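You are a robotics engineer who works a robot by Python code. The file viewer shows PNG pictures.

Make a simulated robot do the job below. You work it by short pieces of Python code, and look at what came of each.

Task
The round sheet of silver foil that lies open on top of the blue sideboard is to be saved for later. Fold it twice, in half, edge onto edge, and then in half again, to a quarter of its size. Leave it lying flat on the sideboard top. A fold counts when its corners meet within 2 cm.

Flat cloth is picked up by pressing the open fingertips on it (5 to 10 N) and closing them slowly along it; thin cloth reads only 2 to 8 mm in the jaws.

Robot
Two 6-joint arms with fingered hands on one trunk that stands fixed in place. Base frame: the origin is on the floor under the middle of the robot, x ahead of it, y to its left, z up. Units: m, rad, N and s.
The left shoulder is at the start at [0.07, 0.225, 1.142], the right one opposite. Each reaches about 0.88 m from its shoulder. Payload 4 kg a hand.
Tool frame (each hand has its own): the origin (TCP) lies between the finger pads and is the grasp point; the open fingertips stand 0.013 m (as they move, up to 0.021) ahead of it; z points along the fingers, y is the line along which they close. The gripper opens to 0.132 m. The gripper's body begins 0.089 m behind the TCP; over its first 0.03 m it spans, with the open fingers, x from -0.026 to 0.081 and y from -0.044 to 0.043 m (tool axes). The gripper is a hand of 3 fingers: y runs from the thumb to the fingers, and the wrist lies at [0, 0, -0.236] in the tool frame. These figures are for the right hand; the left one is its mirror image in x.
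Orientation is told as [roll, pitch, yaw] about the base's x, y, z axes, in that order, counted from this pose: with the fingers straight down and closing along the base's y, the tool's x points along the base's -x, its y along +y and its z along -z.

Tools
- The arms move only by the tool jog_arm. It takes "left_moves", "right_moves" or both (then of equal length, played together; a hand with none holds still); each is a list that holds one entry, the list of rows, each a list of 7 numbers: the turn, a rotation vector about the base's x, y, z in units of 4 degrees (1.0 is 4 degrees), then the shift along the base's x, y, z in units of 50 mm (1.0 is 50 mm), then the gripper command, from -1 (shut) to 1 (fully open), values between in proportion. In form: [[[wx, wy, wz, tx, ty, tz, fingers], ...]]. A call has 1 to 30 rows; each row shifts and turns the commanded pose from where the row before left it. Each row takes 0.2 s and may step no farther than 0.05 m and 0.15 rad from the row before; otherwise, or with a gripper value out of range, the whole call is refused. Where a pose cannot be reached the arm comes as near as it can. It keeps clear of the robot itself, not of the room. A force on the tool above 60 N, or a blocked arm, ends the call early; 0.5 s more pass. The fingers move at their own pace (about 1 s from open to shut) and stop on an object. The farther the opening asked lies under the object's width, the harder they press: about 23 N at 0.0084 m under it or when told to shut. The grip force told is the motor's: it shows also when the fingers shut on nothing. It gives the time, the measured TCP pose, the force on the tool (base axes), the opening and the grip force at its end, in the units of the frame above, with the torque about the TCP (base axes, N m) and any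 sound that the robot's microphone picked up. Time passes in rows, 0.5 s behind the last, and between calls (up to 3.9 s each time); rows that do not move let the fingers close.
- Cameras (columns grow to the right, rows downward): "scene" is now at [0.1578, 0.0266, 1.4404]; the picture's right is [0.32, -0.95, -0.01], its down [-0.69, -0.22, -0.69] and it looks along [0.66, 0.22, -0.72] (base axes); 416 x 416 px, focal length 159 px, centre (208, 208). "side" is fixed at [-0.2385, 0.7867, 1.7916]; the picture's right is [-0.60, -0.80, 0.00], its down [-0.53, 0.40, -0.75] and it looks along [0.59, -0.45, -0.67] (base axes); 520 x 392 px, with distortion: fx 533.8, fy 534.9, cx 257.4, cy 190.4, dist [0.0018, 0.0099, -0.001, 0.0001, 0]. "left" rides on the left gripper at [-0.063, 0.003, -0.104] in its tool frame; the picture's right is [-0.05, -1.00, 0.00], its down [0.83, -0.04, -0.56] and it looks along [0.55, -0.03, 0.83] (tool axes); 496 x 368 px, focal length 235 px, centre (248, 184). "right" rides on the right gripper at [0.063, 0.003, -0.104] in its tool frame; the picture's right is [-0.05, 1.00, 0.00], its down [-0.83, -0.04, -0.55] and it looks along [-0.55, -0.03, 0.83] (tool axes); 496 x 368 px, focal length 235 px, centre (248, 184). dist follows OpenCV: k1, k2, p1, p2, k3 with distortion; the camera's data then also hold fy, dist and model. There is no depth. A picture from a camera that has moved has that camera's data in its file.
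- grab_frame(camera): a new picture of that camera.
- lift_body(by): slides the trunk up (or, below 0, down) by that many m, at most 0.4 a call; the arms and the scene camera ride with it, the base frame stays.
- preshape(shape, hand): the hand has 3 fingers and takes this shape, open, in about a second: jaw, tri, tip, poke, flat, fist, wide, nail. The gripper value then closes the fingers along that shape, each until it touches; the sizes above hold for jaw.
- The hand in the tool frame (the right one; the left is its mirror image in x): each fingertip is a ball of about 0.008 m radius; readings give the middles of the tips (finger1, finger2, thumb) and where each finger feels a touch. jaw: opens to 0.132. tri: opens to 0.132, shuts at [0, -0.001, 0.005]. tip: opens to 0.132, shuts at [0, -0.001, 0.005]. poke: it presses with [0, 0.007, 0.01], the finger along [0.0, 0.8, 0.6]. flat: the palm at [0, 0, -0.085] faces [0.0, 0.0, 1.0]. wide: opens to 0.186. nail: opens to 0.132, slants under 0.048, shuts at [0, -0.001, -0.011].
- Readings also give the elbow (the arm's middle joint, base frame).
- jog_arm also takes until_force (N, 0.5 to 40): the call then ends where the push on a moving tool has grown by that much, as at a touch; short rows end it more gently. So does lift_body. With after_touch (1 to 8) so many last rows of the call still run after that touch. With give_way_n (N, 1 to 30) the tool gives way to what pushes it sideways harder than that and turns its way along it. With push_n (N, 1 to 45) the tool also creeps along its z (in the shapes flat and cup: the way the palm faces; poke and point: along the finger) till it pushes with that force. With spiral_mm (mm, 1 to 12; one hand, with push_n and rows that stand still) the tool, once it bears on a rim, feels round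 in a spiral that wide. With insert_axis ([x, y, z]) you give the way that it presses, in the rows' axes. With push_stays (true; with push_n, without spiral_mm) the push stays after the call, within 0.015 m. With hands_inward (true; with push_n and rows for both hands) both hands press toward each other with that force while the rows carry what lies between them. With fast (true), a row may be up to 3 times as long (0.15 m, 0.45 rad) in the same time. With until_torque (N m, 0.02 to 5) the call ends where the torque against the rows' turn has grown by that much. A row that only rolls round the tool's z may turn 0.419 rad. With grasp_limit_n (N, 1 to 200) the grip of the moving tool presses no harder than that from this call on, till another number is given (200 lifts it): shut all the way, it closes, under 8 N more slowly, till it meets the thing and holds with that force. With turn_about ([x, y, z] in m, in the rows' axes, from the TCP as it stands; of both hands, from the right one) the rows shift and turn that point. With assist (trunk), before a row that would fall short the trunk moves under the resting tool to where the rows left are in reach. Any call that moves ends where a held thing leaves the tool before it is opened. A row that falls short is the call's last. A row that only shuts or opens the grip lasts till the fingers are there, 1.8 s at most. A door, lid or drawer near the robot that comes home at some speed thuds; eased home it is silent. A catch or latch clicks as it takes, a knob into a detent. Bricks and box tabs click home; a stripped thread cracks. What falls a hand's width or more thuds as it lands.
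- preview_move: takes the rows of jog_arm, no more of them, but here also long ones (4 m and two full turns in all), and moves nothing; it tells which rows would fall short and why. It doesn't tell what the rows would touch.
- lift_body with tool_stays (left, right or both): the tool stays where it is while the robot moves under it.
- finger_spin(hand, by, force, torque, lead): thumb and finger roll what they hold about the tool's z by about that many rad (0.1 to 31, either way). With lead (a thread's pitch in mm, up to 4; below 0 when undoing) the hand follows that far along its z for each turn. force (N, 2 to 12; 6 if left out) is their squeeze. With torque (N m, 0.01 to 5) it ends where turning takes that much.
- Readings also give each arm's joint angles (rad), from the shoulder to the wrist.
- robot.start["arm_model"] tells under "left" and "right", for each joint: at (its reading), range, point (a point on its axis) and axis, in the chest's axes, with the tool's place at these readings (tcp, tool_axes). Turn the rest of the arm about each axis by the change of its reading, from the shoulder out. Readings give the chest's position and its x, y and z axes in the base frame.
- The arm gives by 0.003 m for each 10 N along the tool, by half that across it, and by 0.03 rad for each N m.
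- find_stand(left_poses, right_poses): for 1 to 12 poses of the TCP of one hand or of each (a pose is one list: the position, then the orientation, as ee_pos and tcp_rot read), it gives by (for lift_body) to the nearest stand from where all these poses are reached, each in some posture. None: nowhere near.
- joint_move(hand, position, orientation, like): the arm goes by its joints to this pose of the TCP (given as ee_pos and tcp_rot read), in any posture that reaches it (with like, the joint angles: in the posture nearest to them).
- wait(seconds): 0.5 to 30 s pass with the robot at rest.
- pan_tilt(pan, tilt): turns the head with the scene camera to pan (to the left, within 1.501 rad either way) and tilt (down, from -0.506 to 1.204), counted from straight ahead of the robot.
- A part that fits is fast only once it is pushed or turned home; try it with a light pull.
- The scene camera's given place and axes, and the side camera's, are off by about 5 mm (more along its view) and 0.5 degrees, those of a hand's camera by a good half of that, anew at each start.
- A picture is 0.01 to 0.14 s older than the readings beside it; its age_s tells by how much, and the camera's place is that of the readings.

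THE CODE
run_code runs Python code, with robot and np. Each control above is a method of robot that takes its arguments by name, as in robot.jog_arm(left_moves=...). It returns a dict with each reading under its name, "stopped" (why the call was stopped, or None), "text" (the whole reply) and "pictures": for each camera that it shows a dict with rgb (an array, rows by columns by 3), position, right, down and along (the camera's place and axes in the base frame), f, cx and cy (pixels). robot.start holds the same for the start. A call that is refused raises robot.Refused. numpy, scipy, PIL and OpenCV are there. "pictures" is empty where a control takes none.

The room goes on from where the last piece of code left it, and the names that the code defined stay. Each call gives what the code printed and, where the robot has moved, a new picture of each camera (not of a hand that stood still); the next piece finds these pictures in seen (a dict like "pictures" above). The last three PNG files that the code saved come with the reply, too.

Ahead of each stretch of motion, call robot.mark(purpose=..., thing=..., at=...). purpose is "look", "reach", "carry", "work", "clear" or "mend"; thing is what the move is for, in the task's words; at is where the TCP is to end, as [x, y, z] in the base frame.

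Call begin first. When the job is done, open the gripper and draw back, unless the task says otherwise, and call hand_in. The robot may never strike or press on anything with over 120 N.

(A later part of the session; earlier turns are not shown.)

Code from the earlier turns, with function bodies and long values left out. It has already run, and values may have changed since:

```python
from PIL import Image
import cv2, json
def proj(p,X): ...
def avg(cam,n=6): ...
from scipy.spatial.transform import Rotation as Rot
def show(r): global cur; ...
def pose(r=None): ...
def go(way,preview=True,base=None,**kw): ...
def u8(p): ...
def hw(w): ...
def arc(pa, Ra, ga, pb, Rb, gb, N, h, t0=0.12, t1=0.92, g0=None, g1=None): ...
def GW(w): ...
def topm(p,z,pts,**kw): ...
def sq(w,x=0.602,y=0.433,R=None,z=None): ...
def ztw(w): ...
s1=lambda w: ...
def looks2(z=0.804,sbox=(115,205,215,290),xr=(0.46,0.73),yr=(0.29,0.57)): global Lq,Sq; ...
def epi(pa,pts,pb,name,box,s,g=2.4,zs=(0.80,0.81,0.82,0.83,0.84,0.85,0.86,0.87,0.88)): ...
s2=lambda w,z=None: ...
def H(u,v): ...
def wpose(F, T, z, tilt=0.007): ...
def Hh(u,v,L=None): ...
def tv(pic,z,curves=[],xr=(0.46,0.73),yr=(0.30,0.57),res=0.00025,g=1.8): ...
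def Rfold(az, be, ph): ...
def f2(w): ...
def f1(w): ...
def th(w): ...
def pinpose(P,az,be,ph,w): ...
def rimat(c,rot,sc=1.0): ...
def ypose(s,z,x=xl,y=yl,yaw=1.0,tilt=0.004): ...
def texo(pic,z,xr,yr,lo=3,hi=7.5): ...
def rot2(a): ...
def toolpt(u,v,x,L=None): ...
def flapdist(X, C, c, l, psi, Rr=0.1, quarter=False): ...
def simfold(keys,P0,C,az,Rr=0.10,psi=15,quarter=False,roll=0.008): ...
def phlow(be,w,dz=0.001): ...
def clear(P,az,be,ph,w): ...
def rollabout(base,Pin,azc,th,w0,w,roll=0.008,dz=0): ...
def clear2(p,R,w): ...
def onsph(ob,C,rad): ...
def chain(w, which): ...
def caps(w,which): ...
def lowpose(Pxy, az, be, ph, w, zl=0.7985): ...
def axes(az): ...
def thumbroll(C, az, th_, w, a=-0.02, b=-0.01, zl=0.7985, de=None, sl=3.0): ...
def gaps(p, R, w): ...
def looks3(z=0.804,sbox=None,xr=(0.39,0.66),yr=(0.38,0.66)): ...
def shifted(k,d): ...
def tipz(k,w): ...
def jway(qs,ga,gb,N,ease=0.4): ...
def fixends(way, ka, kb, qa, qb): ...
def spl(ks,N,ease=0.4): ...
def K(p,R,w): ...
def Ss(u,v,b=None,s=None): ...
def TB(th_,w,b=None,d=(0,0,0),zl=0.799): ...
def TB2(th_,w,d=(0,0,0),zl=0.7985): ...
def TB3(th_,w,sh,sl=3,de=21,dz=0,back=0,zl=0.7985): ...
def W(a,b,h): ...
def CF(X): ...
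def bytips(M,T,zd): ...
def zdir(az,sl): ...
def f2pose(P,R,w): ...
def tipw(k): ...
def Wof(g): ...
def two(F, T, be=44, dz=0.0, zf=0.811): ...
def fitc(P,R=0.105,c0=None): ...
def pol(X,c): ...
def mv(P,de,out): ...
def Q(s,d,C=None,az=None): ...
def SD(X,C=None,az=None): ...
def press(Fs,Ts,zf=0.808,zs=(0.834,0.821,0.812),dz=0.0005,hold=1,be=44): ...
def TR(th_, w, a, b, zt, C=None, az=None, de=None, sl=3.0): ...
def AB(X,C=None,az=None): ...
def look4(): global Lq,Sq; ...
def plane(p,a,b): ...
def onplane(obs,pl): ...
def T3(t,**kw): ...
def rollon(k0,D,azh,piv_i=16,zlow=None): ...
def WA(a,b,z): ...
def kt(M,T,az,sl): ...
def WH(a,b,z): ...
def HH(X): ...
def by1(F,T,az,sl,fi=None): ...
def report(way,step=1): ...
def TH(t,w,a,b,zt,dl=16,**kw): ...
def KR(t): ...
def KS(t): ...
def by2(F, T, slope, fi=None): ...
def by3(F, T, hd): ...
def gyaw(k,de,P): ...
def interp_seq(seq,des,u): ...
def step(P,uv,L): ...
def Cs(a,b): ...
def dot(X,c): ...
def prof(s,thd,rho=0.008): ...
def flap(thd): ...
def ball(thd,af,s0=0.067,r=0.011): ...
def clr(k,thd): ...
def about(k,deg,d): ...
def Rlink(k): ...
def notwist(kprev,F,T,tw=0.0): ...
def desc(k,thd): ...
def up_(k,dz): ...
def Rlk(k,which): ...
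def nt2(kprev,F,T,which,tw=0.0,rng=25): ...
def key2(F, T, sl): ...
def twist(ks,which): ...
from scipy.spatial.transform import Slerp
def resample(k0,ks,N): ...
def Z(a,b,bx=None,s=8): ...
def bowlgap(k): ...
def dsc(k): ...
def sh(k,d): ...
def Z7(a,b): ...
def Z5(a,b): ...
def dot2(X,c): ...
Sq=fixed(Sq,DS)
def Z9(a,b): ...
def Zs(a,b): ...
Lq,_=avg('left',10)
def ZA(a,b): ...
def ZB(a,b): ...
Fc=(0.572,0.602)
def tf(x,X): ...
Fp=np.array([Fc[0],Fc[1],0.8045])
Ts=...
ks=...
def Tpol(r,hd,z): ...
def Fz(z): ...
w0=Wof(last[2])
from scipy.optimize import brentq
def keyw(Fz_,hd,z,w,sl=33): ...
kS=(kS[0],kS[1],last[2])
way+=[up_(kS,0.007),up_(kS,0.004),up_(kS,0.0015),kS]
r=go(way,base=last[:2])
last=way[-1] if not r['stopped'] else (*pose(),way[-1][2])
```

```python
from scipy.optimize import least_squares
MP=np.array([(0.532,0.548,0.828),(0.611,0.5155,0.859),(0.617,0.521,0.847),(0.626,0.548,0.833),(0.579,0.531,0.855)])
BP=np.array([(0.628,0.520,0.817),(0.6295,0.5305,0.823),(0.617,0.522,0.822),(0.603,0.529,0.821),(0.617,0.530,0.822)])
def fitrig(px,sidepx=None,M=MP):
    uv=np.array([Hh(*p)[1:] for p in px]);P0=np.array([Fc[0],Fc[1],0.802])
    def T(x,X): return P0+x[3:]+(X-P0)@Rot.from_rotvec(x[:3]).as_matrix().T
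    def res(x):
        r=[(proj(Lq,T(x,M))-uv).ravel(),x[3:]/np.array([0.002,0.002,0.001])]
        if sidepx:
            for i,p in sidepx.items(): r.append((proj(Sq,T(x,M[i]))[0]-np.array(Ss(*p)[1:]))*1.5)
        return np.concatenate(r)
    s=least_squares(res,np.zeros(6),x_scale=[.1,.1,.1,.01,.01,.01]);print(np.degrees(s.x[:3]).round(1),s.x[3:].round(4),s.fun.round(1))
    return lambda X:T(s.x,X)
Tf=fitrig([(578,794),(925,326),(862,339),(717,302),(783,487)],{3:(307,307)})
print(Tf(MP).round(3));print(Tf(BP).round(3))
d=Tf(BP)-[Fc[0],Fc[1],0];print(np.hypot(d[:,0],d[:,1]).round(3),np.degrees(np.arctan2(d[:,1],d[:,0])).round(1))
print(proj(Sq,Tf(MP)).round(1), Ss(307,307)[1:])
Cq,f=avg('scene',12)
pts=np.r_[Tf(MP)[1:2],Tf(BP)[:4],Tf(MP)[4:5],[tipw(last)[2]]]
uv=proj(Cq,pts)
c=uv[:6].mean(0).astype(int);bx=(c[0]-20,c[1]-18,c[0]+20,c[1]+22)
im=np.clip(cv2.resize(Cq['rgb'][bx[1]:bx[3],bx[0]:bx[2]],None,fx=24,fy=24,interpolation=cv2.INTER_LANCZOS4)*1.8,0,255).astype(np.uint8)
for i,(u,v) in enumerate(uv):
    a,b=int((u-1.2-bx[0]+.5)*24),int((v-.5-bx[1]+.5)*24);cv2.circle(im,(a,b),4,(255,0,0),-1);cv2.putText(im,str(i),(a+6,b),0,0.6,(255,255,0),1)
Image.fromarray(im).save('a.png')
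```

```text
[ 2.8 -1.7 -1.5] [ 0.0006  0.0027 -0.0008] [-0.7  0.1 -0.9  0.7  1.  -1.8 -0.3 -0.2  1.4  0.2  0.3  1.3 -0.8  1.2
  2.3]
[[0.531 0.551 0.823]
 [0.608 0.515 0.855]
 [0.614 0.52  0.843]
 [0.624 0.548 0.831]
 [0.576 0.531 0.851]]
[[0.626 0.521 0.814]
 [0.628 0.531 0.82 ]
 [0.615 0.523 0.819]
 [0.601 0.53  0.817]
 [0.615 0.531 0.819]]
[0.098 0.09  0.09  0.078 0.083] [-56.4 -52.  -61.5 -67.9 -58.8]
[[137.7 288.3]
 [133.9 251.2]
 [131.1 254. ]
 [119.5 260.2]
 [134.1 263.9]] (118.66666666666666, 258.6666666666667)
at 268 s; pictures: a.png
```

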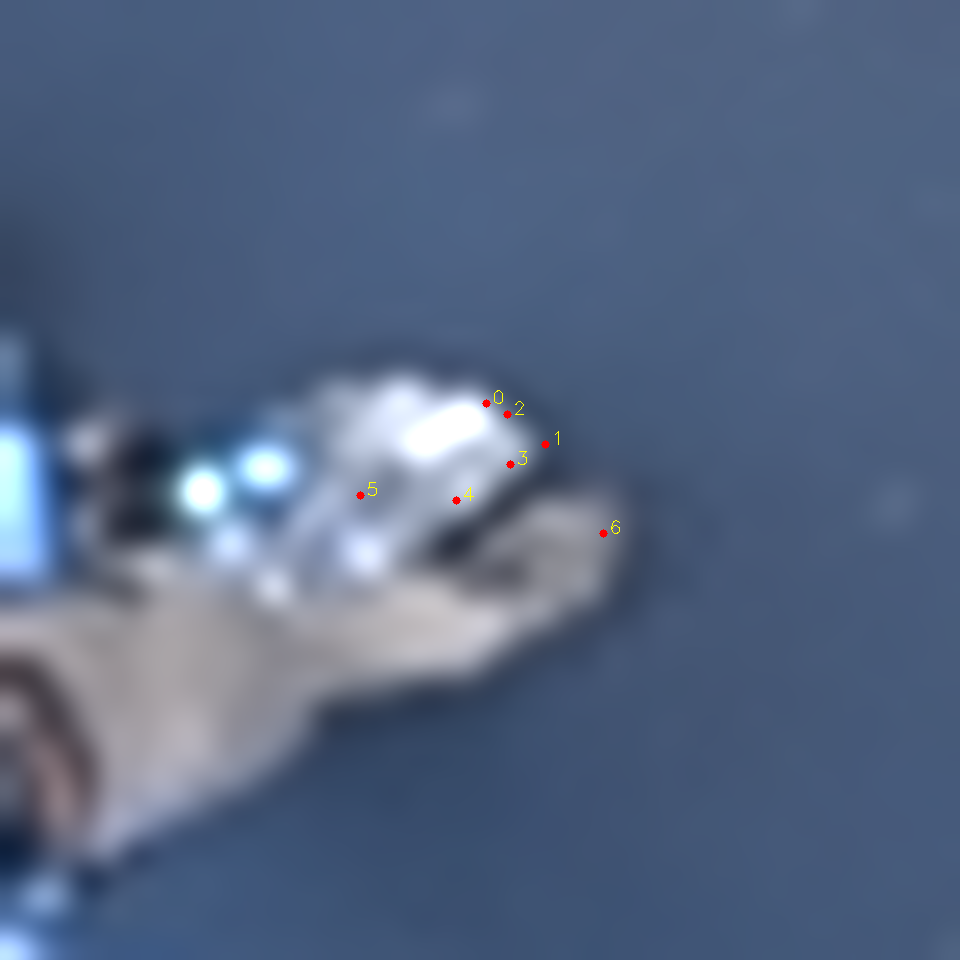

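```python
def zt(kprev,w,z,sl=33,tw=0.0,zf=0.8045):
    d=tipw(kprev)[2]-tipw(kprev)[1];h0=np.degrees(np.arctan2(d[1],d[0]));A=Rlk(kprev,'f2')
    def f(h): return np.degrees(Rot.from_matrix(Rlk(keyw(zf,h,z,w,sl),'f2')@A.T).as_rotvec()[2])-tw
    a,b=f(h0),f(h0+4);h=h0-a*4/(b-a);h-=f(h)*4/(b-a)
    return keyw(zf,h,z,w,sl)
ks=[last]
for w,z in [(0.1005,0.827),(0.096,0.828),(0.0915,0.8285),(0.087,0.829),(0.0825,0.829),(0.078,0.8285),(0.0735,0.827),(0.069,0.825)]:
    ks.append(zt(ks[-1],w,z,sl=31))
for k in ks[1:]: dsc(k)
print(twist(ks,'f2'))
ent=ks[1:]
robot.mark(purpose='mend',thing='silver foil: thumb in between the two layers',at=ent[4][0].tolist())
way=ent[:5]
r=go(way,base=last[:2],grasp_limit_n=4);last=way[-1] if not r['stopped'] else (*pose(),way[-1][2])
look4()
```

```text
[[0.584, 0.606, 0.825], [0.572, 0.602, 0.804], [0.599, 0.489, 0.827]] w 0.1 az 7 sl 31 tkn [0.58  0.487 0.839] fkn [0.552 0.602 0.816] [ 1.55  0.78  0.    1.35 -0.75  0.9   1.87] 0.0 0.033
[[0.584, 0.607, 0.825], [0.572, 0.602, 0.804], [0.599, 0.494, 0.828]] w 0.096 az 7 sl 31 tkn [0.58  0.491 0.84 ] fkn [0.552 0.602 0.816] [ 1.55  0.78  0.    1.34 -0.76  0.9   1.89] 0.0 0.033
[[0.584, 0.607, 0.825], [0.572, 0.602, 0.804], [0.602, 0.5, 0.828]] w 0.092 az 9 sl 31 tkn [0.584 0.495 0.84 ] fkn [0.552 0.602 0.816] [ 1.55  0.77  0.    1.35 -0.7   0.89  1.89] 0.0 0.032
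[[0.583, 0.608, 0.825], [0.572, 0.602, 0.804], [0.605, 0.506, 0.829]] w 0.087 az 11 sl 31 tkn [0.587 0.499 0.841] fkn [0.551 0.603 0.816] [ 1.56  0.76  0.    1.35 -0.65  0.89  1.89] 0.0 0.031
[[0.583, 0.609, 0.825], [0.572, 0.602, 0.804], [0.608, 0.512, 0.829]] w 0.082 az 14 sl 31 tkn [0.591 0.504 0.841] fkn [0.551 0.603 0.815] [ 1.56  0.75  0.    1.36 -0.59  0.88  1.88] 0.0 0.03
[[0.583, 0.609, 0.825], [0.572, 0.602, 0.804], [0.61, 0.517, 0.828]] w 0.078 az 16 sl 31 tkn [0.594 0.508 0.84 ] fkn [0.551 0.603 0.815] [ 1.56  0.74  0.    1.36 -0.53  0.88  1.87] 0.0 0.029
[[0.582, 0.609, 0.825], [0.572, 0.602, 0.804], [0.612, 0.523, 0.827]] w 0.073 az 19 sl 31 tkn [0.598 0.512 0.839] fkn [0.551 0.603 0.815] [ 1.56  0.71  0.    1.37 -0.45  0.88  1.84] 0.0 0.028
[[0.582, 0.61, 0.825], [0.572, 0.602, 0.804], [0.614, 0.529, 0.825]] w 0.069 az 22 sl 31 tkn [0.601 0.516 0.836] fkn [0.551 0.603 0.815] [ 1.56  0.69  0.    1.37 -0.35  0.87  1.8 ] 0.0 0.028
[0. 0. 0. 0. 0. 0. 0. 0.]
stopped: None
time 269.6; ee_pos [0.5877, 0.5592, 0.8279]; tcp_rot [-0.238, -1.014, 0.516]; wrist_force [-1.7, 1.3, 10.5]; torque [0.56, 0.15, 0.05]; width 0.0868; grasp_force 4.1; fingertips [[-0.0121, 0.051, 0.0061], [0.0122, 0.0493, 0.0054], [0.0005, -0.0511, 0.0049]]; joint angles [1.559, 0.75, 0.0, 1.351, -0.597, 0.873, 1.868]; chest position [0.023, -0.0011, 1.292]
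tips [[0.5828, 0.6117, 0.8287], [0.5715, 0.6037, 0.8086], [0.6072, 0.5118, 0.8313]]
  > left_touch: [-, [0.0155, 0.0515, 0.0141], -]
  > left joints allow a turn about the tool's z of: [4.887, -1.047]
at 270 s; pictures: scene, left, side, b.png, c.png
```

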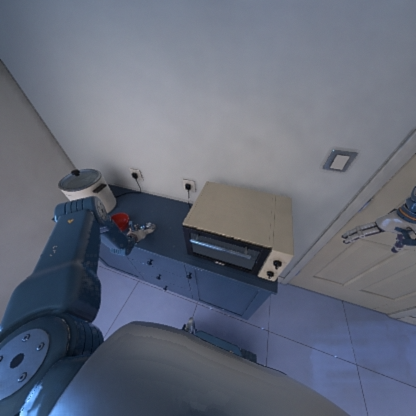

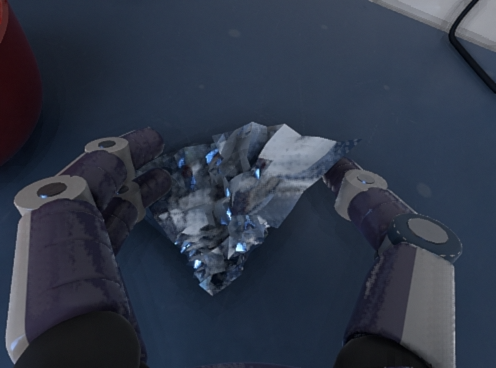

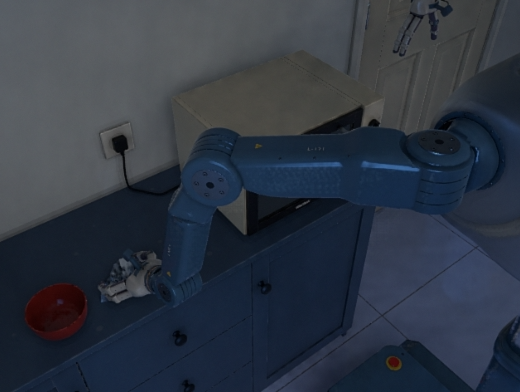

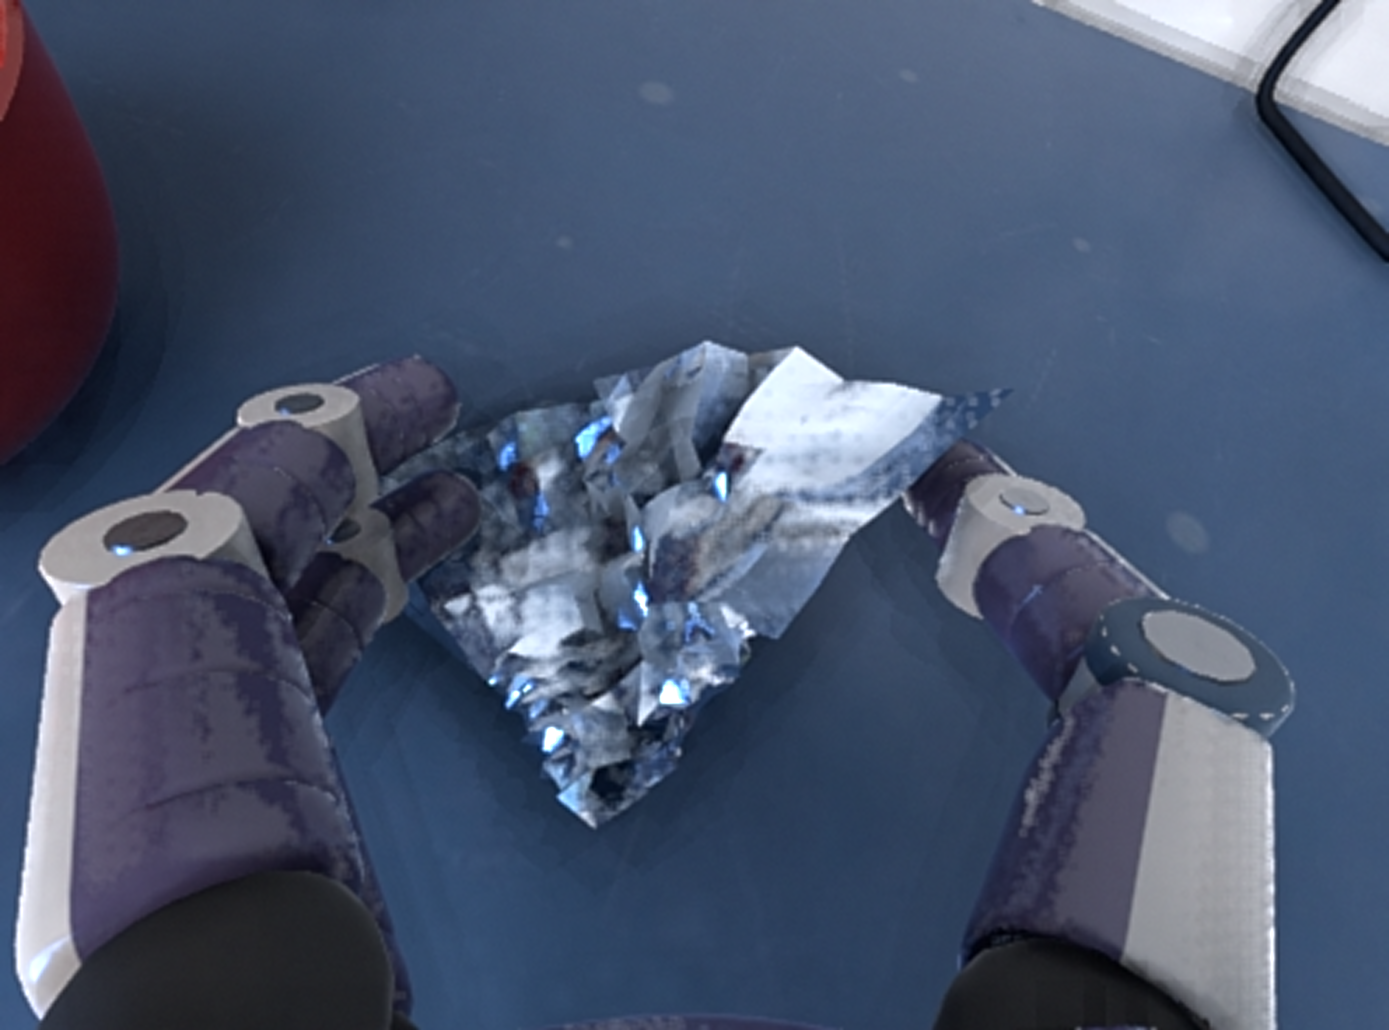

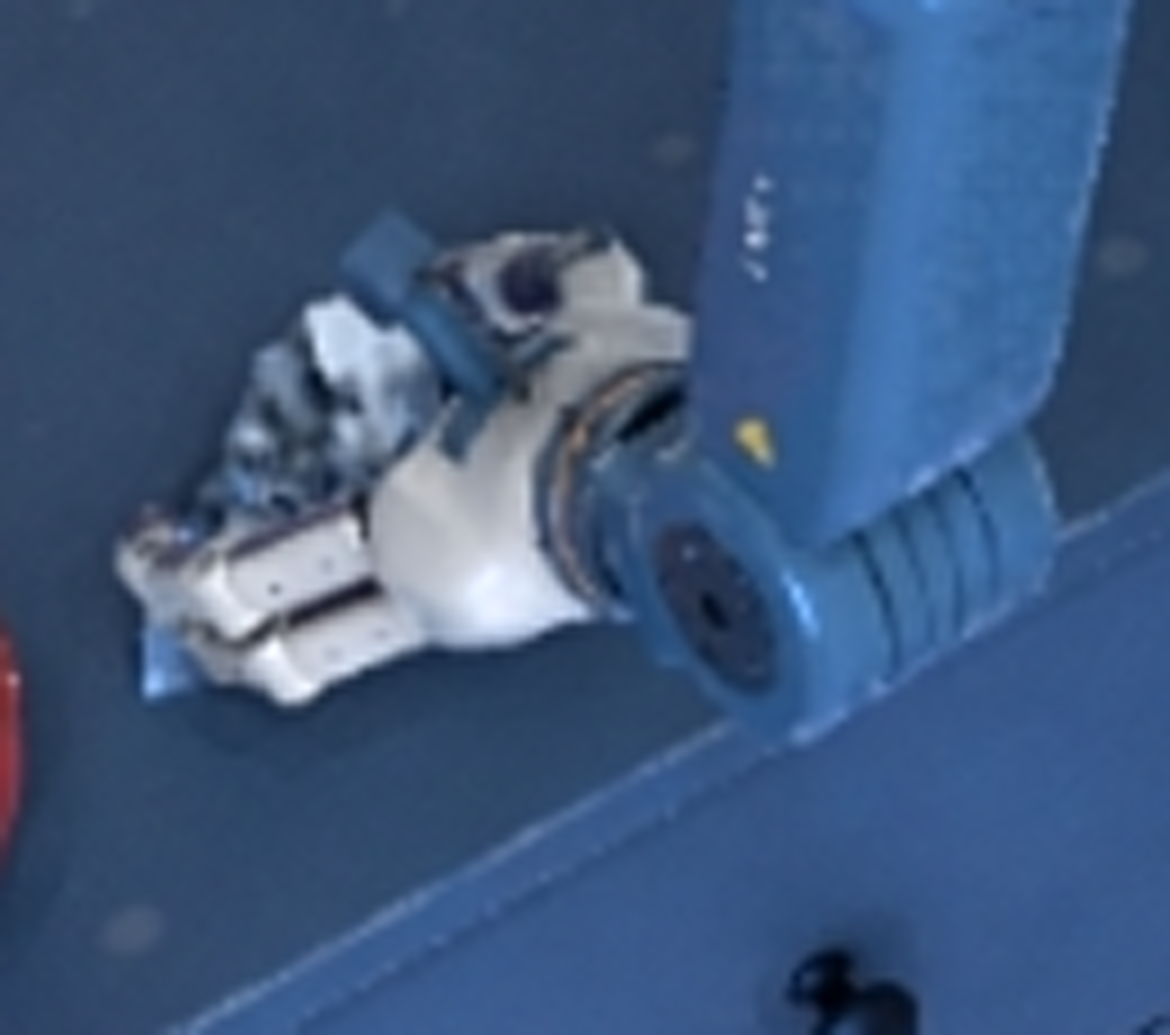

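```python
f=robot.grab_frame(camera='left');print({k:v for k,v in f.items() if k.startswith('left')})
Tf=fitrig([(595,829),(1015,389),(940,395),(797,347),(850,536)],{3:(303,305)})
print(Tf(MP).round(3));print(Tf(BP).round(3))
d=Tf(BP)-[Fc[0],Fc[1],0];print(np.hypot(d[:,0],d[:,1]).round(3),np.degrees(np.arctan2(d[:,1],d[:,0])).round(1))
print((proj(Lq,tipw(last))+.5)*2.8,(proj(Lq,np.array([[0.5828, 0.6117, 0.8287], [0.5715, 0.6037, 0.8086], [0.6072, 0.5118, 0.8313]]))+.5)*2.8)
print((proj(Lq,Tf(BP))+.5)*2.8)
```

```text
{}
[-0.3 -1.4 -1.9] [-0.0003  0.0038 -0.0012] [-0.6  0.1 -1.5  0.7  2.3 -1.1 -0.5 -0.7  1.3  0.  -0.1  1.9 -1.2  0.6
  2.9]
[[0.529 0.553 0.826]
 [0.606 0.518 0.859]
 [0.613 0.524 0.847]
 [0.623 0.55  0.833]
 [0.575 0.535 0.854]]
[[0.625 0.522 0.818]
 [0.626 0.533 0.824]
 [0.614 0.524 0.822]
 [0.6   0.532 0.821]
 [0.614 0.532 0.822]]
[0.096 0.088 0.088 0.075 0.081] [-56.6 -52.  -61.8 -68.4 -59. ]
[[429.96607327 414.46673435]
 [452.20464783 522.47845237]
 [952.15907774 489.06301553]] [[409.46978505 396.65428713]
 [439.62018084 512.98904691]
 [957.14998259 485.89015265]]
[[893.64782977 433.69906215]
 [862.1769973  394.94673094]
 [882.59815034 458.58867668]
 [831.50512771 502.37242497]
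 [847.22127773 443.51413199]]
at 270 s; pictures: none, as the robot has not moved
```

```python
def mid(a,b,s,g=None):
    R=Slerp([0,1],Rot.from_matrix([a[1],b[1]]))(s).as_matrix();return (a[0]+(b[0]-a[0])*s,R,b[2] if g is None else g)
ks=[last]
for w,z in [(0.078,0.8295),(0.0735,0.829),(0.069,0.827)]:
    ks.append(zt(ks[-1],w,z,sl=30))
way=[]
for a,b in zip(ks[:-1],ks[1:]): way+=[mid(a,b,0.5),b]
robot.mark(purpose='mend',thing='silver foil: thumb in between the two layers',at=way[-1][0].tolist())
r=go(way,base=last[:2],grasp_limit_n=4);last=way[-1] if not r['stopped'] else (*pose(),way[-1][2])
dsc(last);look4()
```

```text
stopped: None
time 271.3; ee_pos [0.5908, 0.5682, 0.8256]; tcp_rot [-0.234, -1.032, 0.651]; wrist_force [-1.5, 3.1, 9.6]; torque [0.44, 0.21, 0.02]; width 0.0639; grasp_force 0.8; fingertips [[-0.0118, 0.04, 0.0048], [0.0126, 0.0424, 0.0048], [-0.0002, -0.0398, 0.004]]; joint angles [1.548, 0.695, 0.0, 1.36, -0.37, 0.888, 1.812]; chest position [0.0231, -0.0008, 1.2919]
tips [[0.5822, 0.6092, 0.8286], [0.5712, 0.6037, 0.8073], [0.6113, 0.534, 0.8285]]
  > left_touch: [-, [0.0161, 0.0426, 0.0141], -]
  > left joints allow a turn about the tool's z of: [4.887, -1.047]
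[[0.582, 0.61, 0.825], [0.572, 0.602, 0.804], [0.614, 0.529, 0.827]] w 0.069 az 22 sl 30 tkn [0.6   0.516 0.838] fkn [0.55  0.603 0.814] [ 1.55  0.69  0.    1.37 -0.37  0.9   1.83] 0.0 0.028
at 271 s; pictures: scene, left, side, b.png, c.png
```

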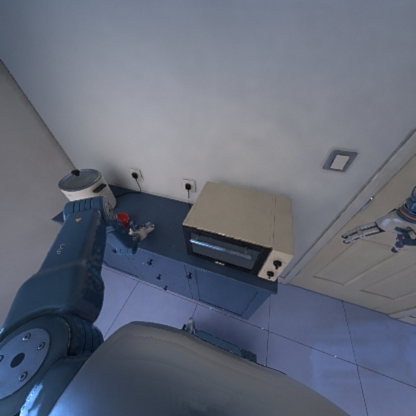

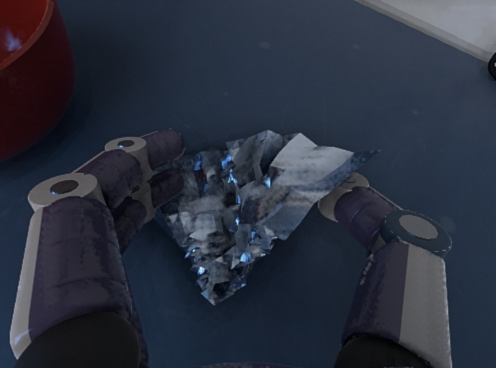

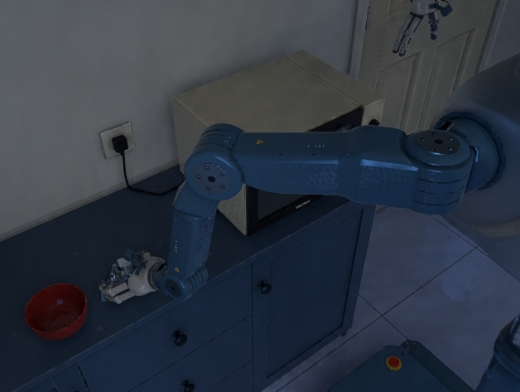

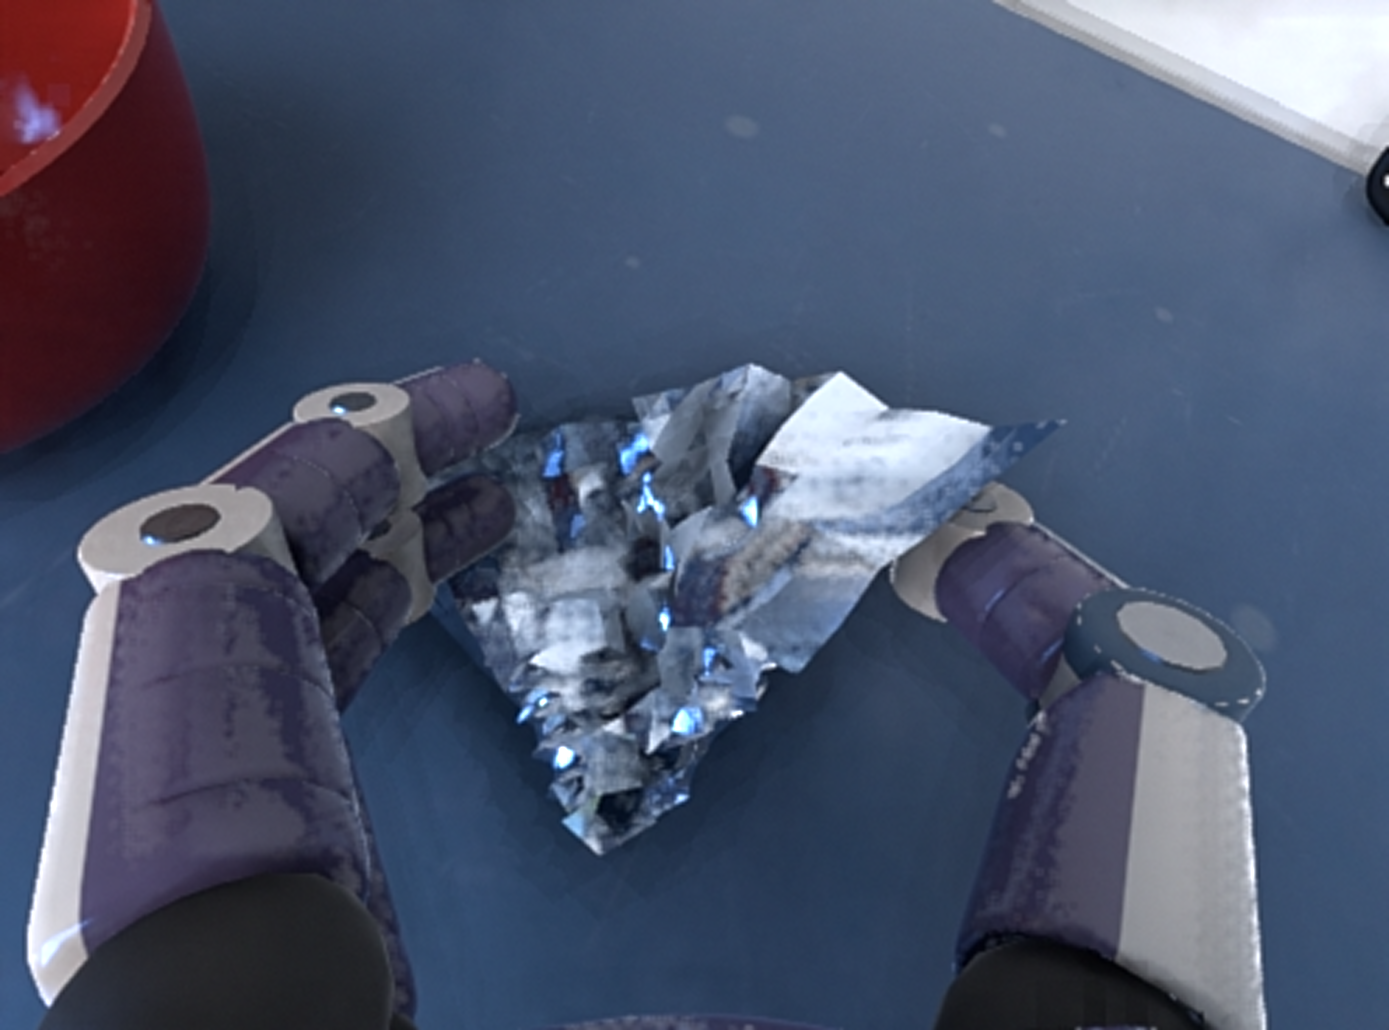

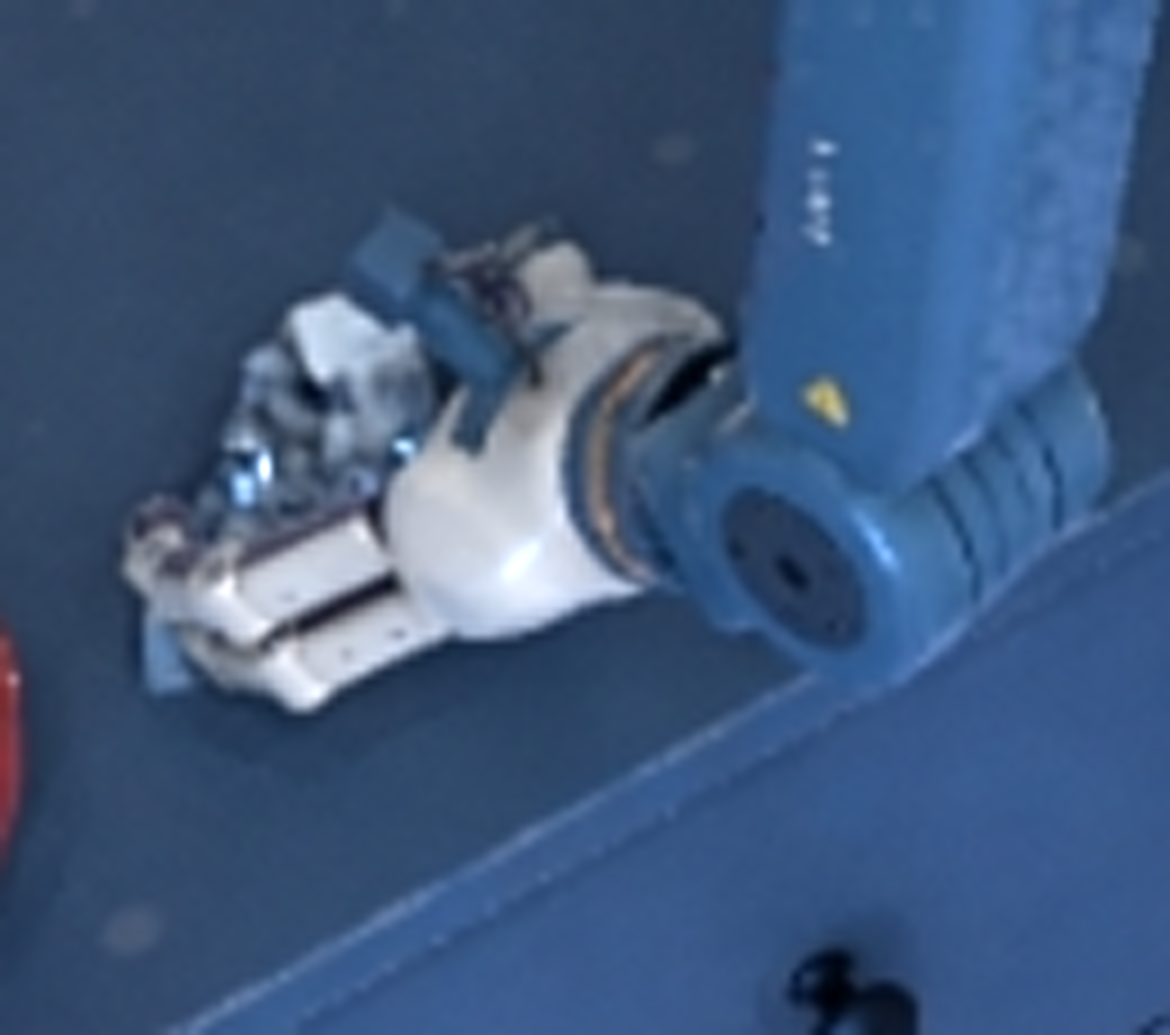

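```python
Tf=fitrig([(602,856),(1068,421),(992,427),(840,372),(897,557)],{3:(284,318)})
print(Tf(MP).round(3));print(Tf(BP).round(3))
d=Tf(BP)-[Fc[0],Fc[1],0];print(np.hypot(d[:,0],d[:,1]).round(3),np.degrees(np.arctan2(d[:,1],d[:,0])).round(1))
Cq,f=avg('scene',12)
pts=np.r_[Tf(MP)[1:2],Tf(BP)[:4],Tf(MP)[4:5],[(0.6113, 0.534, 0.8285)]]
uv=proj(Cq,pts)
c=uv[:6].mean(0).astype(int);bx=(c[0]-20,c[1]-18,c[0]+20,c[1]+22)
im=np.clip(cv2.resize(Cq['rgb'][bx[1]:bx[3],bx[0]:bx[2]],None,fx=24,fy=24,interpolation=cv2.INTER_LANCZOS4)*1.8,0,255).astype(np.uint8)
for i,(u,v) in enumerate(uv):
    a,b=int((u-1.2-bx[0]+.5)*24),int((v-.5-bx[1]+.5)*24);cv2.circle(im,(a,b),4,(255,0,0),-1);cv2.putText(im,str(i),(a+6,b),0,0.6,(255,255,0),1)
Image.fromarray(im).save('a.png')
```

```text
[-1.3  1.   1.2] [-0.0021  0.0037 -0.0001] [ 0.  -0.3 -0.7  0.3  1.3 -1.1 -0.2  0.3  0.1  0.3 -1.1  1.8 -0.1  1.1
  0.9]
[[0.531 0.551 0.83 ]
 [0.612 0.521 0.86 ]
 [0.617 0.527 0.848]
 [0.626 0.554 0.833]
 [0.579 0.536 0.856]]
[[0.628 0.525 0.818]
 [0.629 0.536 0.823]
 [0.617 0.527 0.823]
 [0.603 0.534 0.822]
 [0.617 0.535 0.823]]
[0.095 0.087 0.087 0.075 0.08 ] [-54.  -49.1 -59.1 -65.7 -56.2]
at 271 s; pictures: a.png
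```

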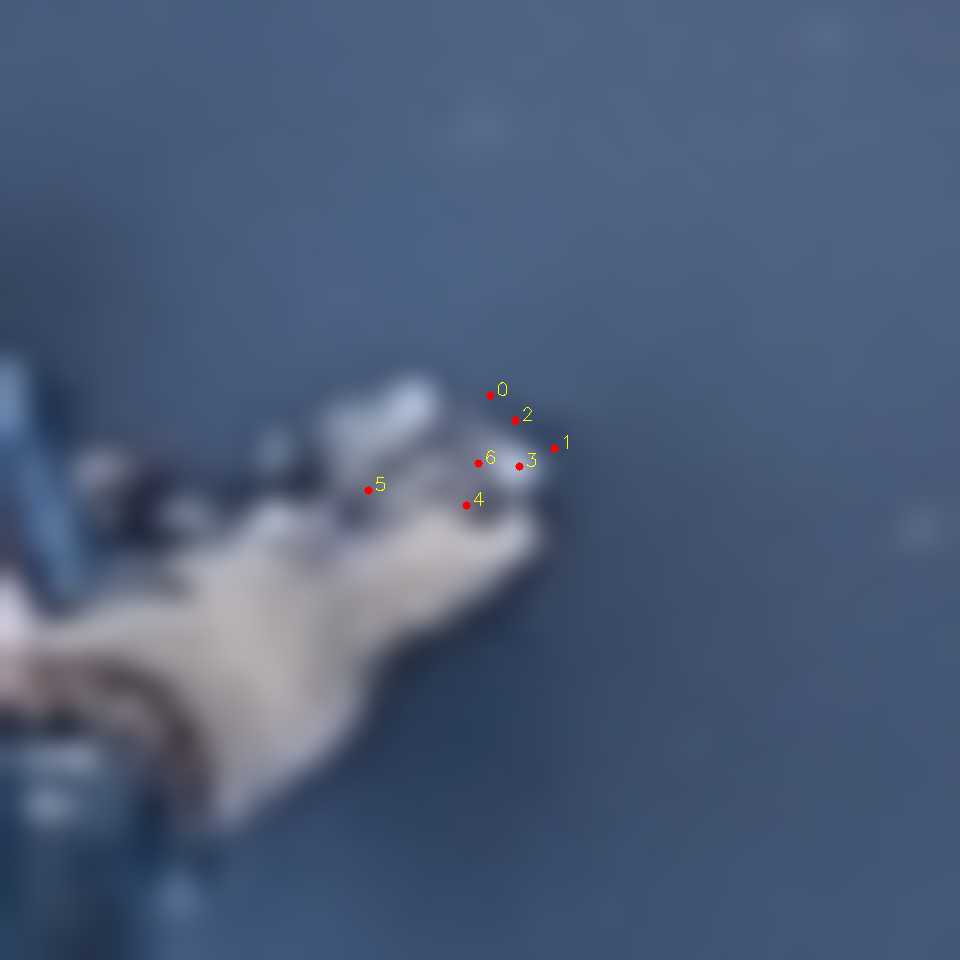

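```python
ks=[last];w=Wof(last[2])
for z in (0.822,0.817,0.812,0.808,0.805,0.804):
    k=zt(ks[-1],w,z,sl=32,tw=-0.15);ks.append((k[0],k[1],last[2]))
way=ks[1:]
for k in way[::2]+way[-1:]: dsc(k)
print(gaps(way[-1][0],way[-1][1],w))
robot.mark(purpose='mend',thing='silver foil: press the lower layer down',at=way[-1][0].tolist())
r=go(way,base=last[:2],grasp_limit_n=4);last=way[-1] if not r['stopped'] else (*pose(),way[-1][2])
look4()
```

```text
[[0.583, 0.609, 0.825], [0.572, 0.602, 0.804], [0.615, 0.528, 0.822]] w 0.069 az 23 sl 32 tkn [0.602 0.515 0.833] fkn [0.551 0.603 0.815] [ 1.57  0.68  0.    1.38 -0.32  0.85  1.75] 0.0 0.029
[[0.584, 0.607, 0.825], [0.572, 0.602, 0.804], [0.615, 0.527, 0.812]] w 0.069 az 27 sl 32 tkn [0.603 0.512 0.823] fkn [0.552 0.602 0.816] [ 1.55  0.64  0.    1.37 -0.2   0.85  1.59] 0.0 0.032
[[0.585, 0.605, 0.825], [0.572, 0.602, 0.804], [0.615, 0.526, 0.805]] w 0.069 az 30 sl 32 tkn [0.603 0.511 0.815] fkn [0.552 0.601 0.817] [ 1.54  0.61  0.    1.37 -0.12  0.86  1.49] 0.0 0.035
[[0.585, 0.605, 0.825], [0.572, 0.602, 0.804], [0.614, 0.526, 0.804]] w 0.069 az 30 sl 32 tkn [0.602 0.511 0.814] fkn [0.552 0.601 0.817] [ 1.54  0.61  0.    1.37 -0.11  0.86  1.48] 0.0 0.035
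([0.017, -0.003, 0.027, 0.031, 0.097, 0.052], 0.173)
stopped: None
time 273.0; ee_pos [0.5952, 0.563, 0.8156]; tcp_rot [0.219, -1.006, 0.255]; wrist_force [2.1, 0.9, 12.8]; torque [-0.24, -0.26, 0.1]; width 0.0617; grasp_force 0.6; fingertips [[-0.0118, 0.04, 0.0048], [0.0124, 0.0382, 0.0052], [-0.0002, -0.0398, 0.004]]; joint angles [1.539, 0.611, 0.0, 1.36, -0.131, 0.852, 1.494]; chest position [0.0231, -0.0012, 1.292]
tips [[0.5879, 0.6025, 0.8277], [0.5765, 0.5978, 0.8069], [0.6151, 0.5289, 0.8091]]
  > left_touch: [-, [0.0159, 0.0389, 0.0142], [0.005, -0.0437, 0.0132]]
  > left joints allow a turn about the tool's z of: [4.363, -1.396]
at 273 s; pictures: scene, left, side, b.png, c.png
```

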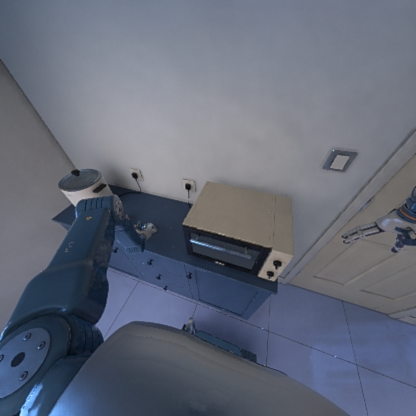

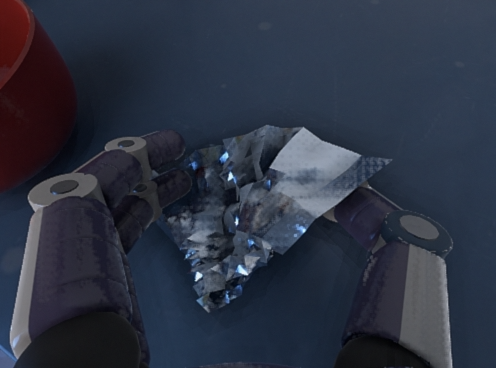

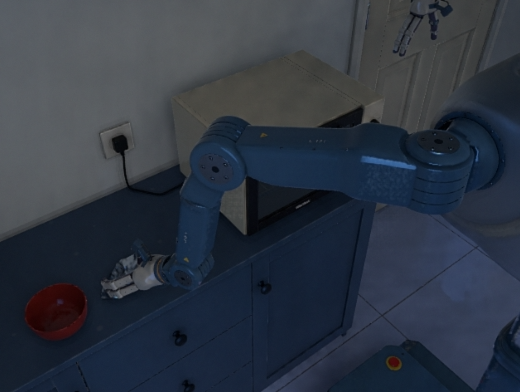

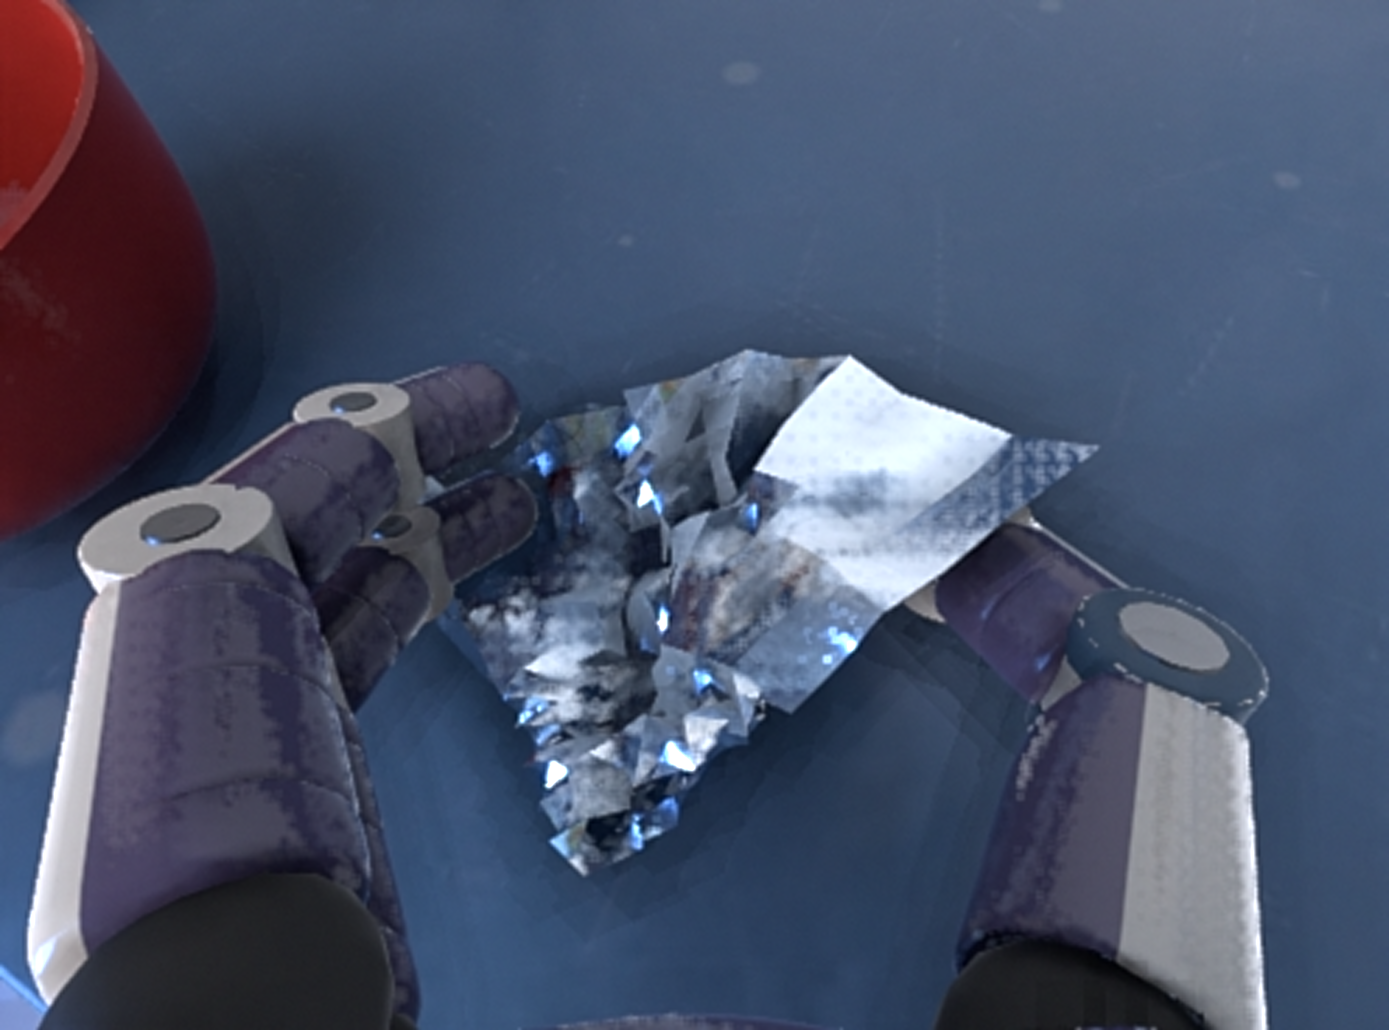

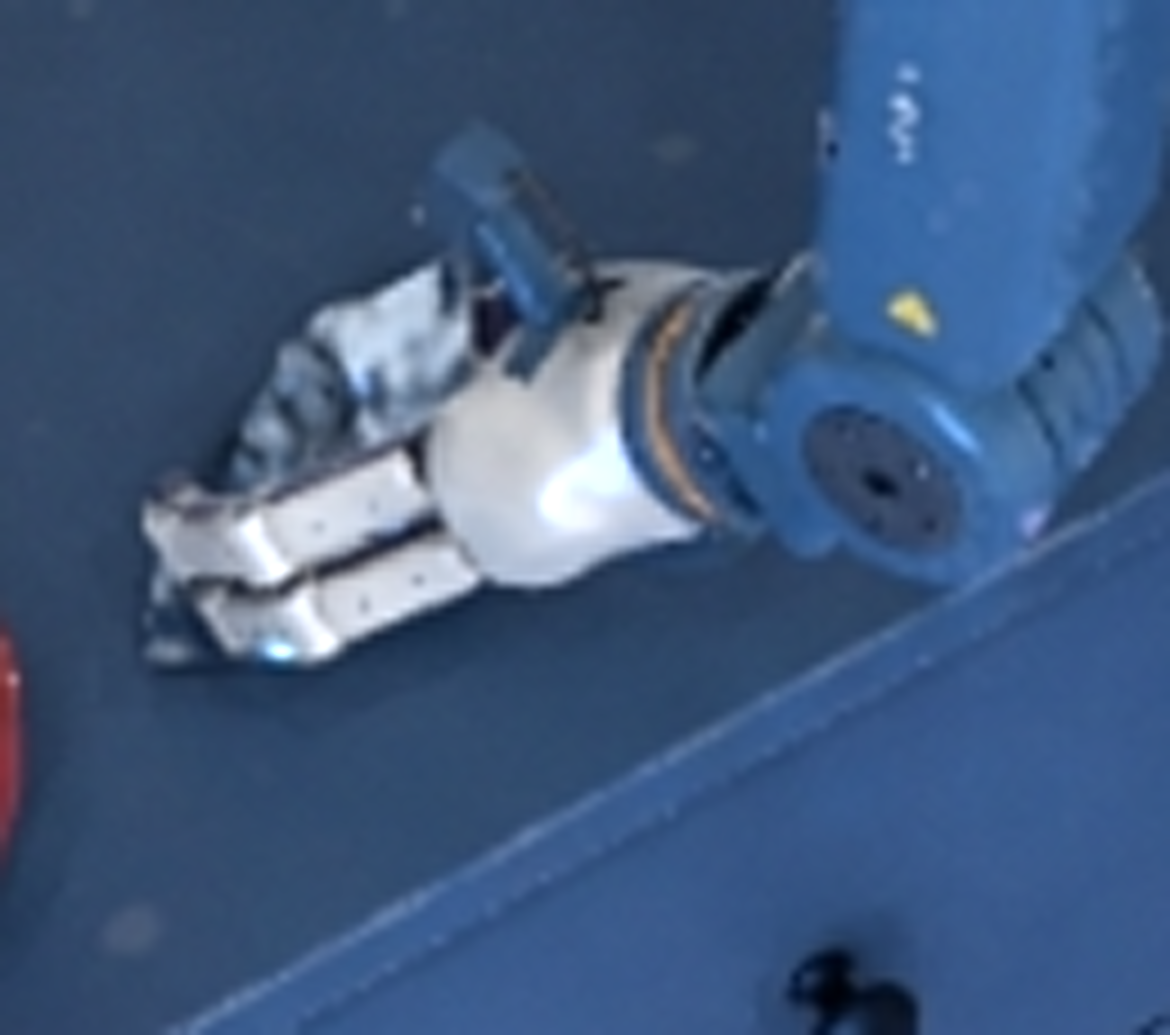

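```python
Fc=(0.5755,0.599)
k0=keyw(0.8035,-60.7,0.805,0.0635,32)
dsc(k0);print(np.round(k0[0]-last[0],4))
ks=[k0]
for w in (0.0722,0.0755,0.0788,0.0822):
    ks.append(zt(ks[-1],w,0.805,sl=32,zf=0.8035,tw=0.3))
way=[mid(last,k0,1.0,g=last[2]),mid(k0,ks[1],0.6,g=ks[1][2])]+ks[1:]
for k in ks[1:]: dsc(k)
print(twist(ks,'t'))
robot.mark(purpose='mend',thing='silver foil: draw the pleat out of the lower layer',at=way[-1][0].tolist())
r=go(way,base=last[:2],grasp_limit_n=4);last=way[-1] if not r['stopped'] else (*pose(),way[-1][2])
look4()
```

```text
[[0.588, 0.602, 0.824], [0.575, 0.599, 0.803], [0.615, 0.528, 0.805]] w 0.064 az 29 sl 32 tkn [0.604 0.512 0.815] fkn [0.555 0.6   0.816] [ 1.54  0.61  0.    1.36 -0.13  0.85  1.5 ] 0.0 0.036
[ 0.0022 -0.0005 -0.    ]
[[0.588, 0.601, 0.824], [0.575, 0.599, 0.803], [0.612, 0.517, 0.805]] w 0.072 az 24 sl 32 tkn [0.598 0.503 0.815] fkn [0.556 0.599 0.816] [ 1.54  0.65  0.    1.36 -0.28  0.87  1.54] 0.0 0.038
[[0.588, 0.601, 0.824], [0.575, 0.599, 0.803], [0.61, 0.512, 0.805]] w 0.076 az 22 sl 32 tkn [0.595 0.5   0.816] fkn [0.556 0.599 0.816] [ 1.54  0.66  0.    1.36 -0.33  0.87  1.55] 0.0 0.039
[[0.588, 0.601, 0.824], [0.575, 0.599, 0.803], [0.609, 0.508, 0.805]] w 0.079 az 20 sl 32 tkn [0.593 0.497 0.816] fkn [0.556 0.599 0.816] [ 1.54  0.67  0.    1.36 -0.38  0.87  1.57] 0.0 0.039
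[[0.588, 0.601, 0.824], [0.575, 0.599, 0.803], [0.607, 0.504, 0.805]] w 0.082 az 19 sl 32 tkn [0.591 0.495 0.816] fkn [0.556 0.599 0.816] [ 1.53  0.68  0.    1.36 -0.42  0.88  1.58] 0.0 0.04
[-10.8 -14.5 -17.9 -21.3]
stopped: None
time 274.7; ee_pos [0.592, 0.5531, 0.8162]; tcp_rot [0.165, -1.015, 0.126]; wrist_force [2.2, 2.4, 13.8]; torque [-0.12, -0.13, 0.1]; width 0.0856; grasp_force 4.0; fingertips [[-0.0125, 0.049, 0.0049], [0.0126, 0.053, 0.0039], [0.0004, -0.0532, 0.0043]]; joint angles [1.532, 0.682, 0.0, 1.353, -0.431, 0.874, 1.593]; chest position [0.0233, -0.0012, 1.292]
tips [[0.5897, 0.6023, 0.8285], [0.5747, 0.6042, 0.8081], [0.6092, 0.5031, 0.809]]
  > left_touch: [-, [0.0165, 0.0562, 0.0136], [0.0044, -0.0584, 0.0128]]
  > left joints allow a turn about the tool's z of: [4.538, -1.396]
at 275 s; pictures: scene, left, side, b.png, c.png
```

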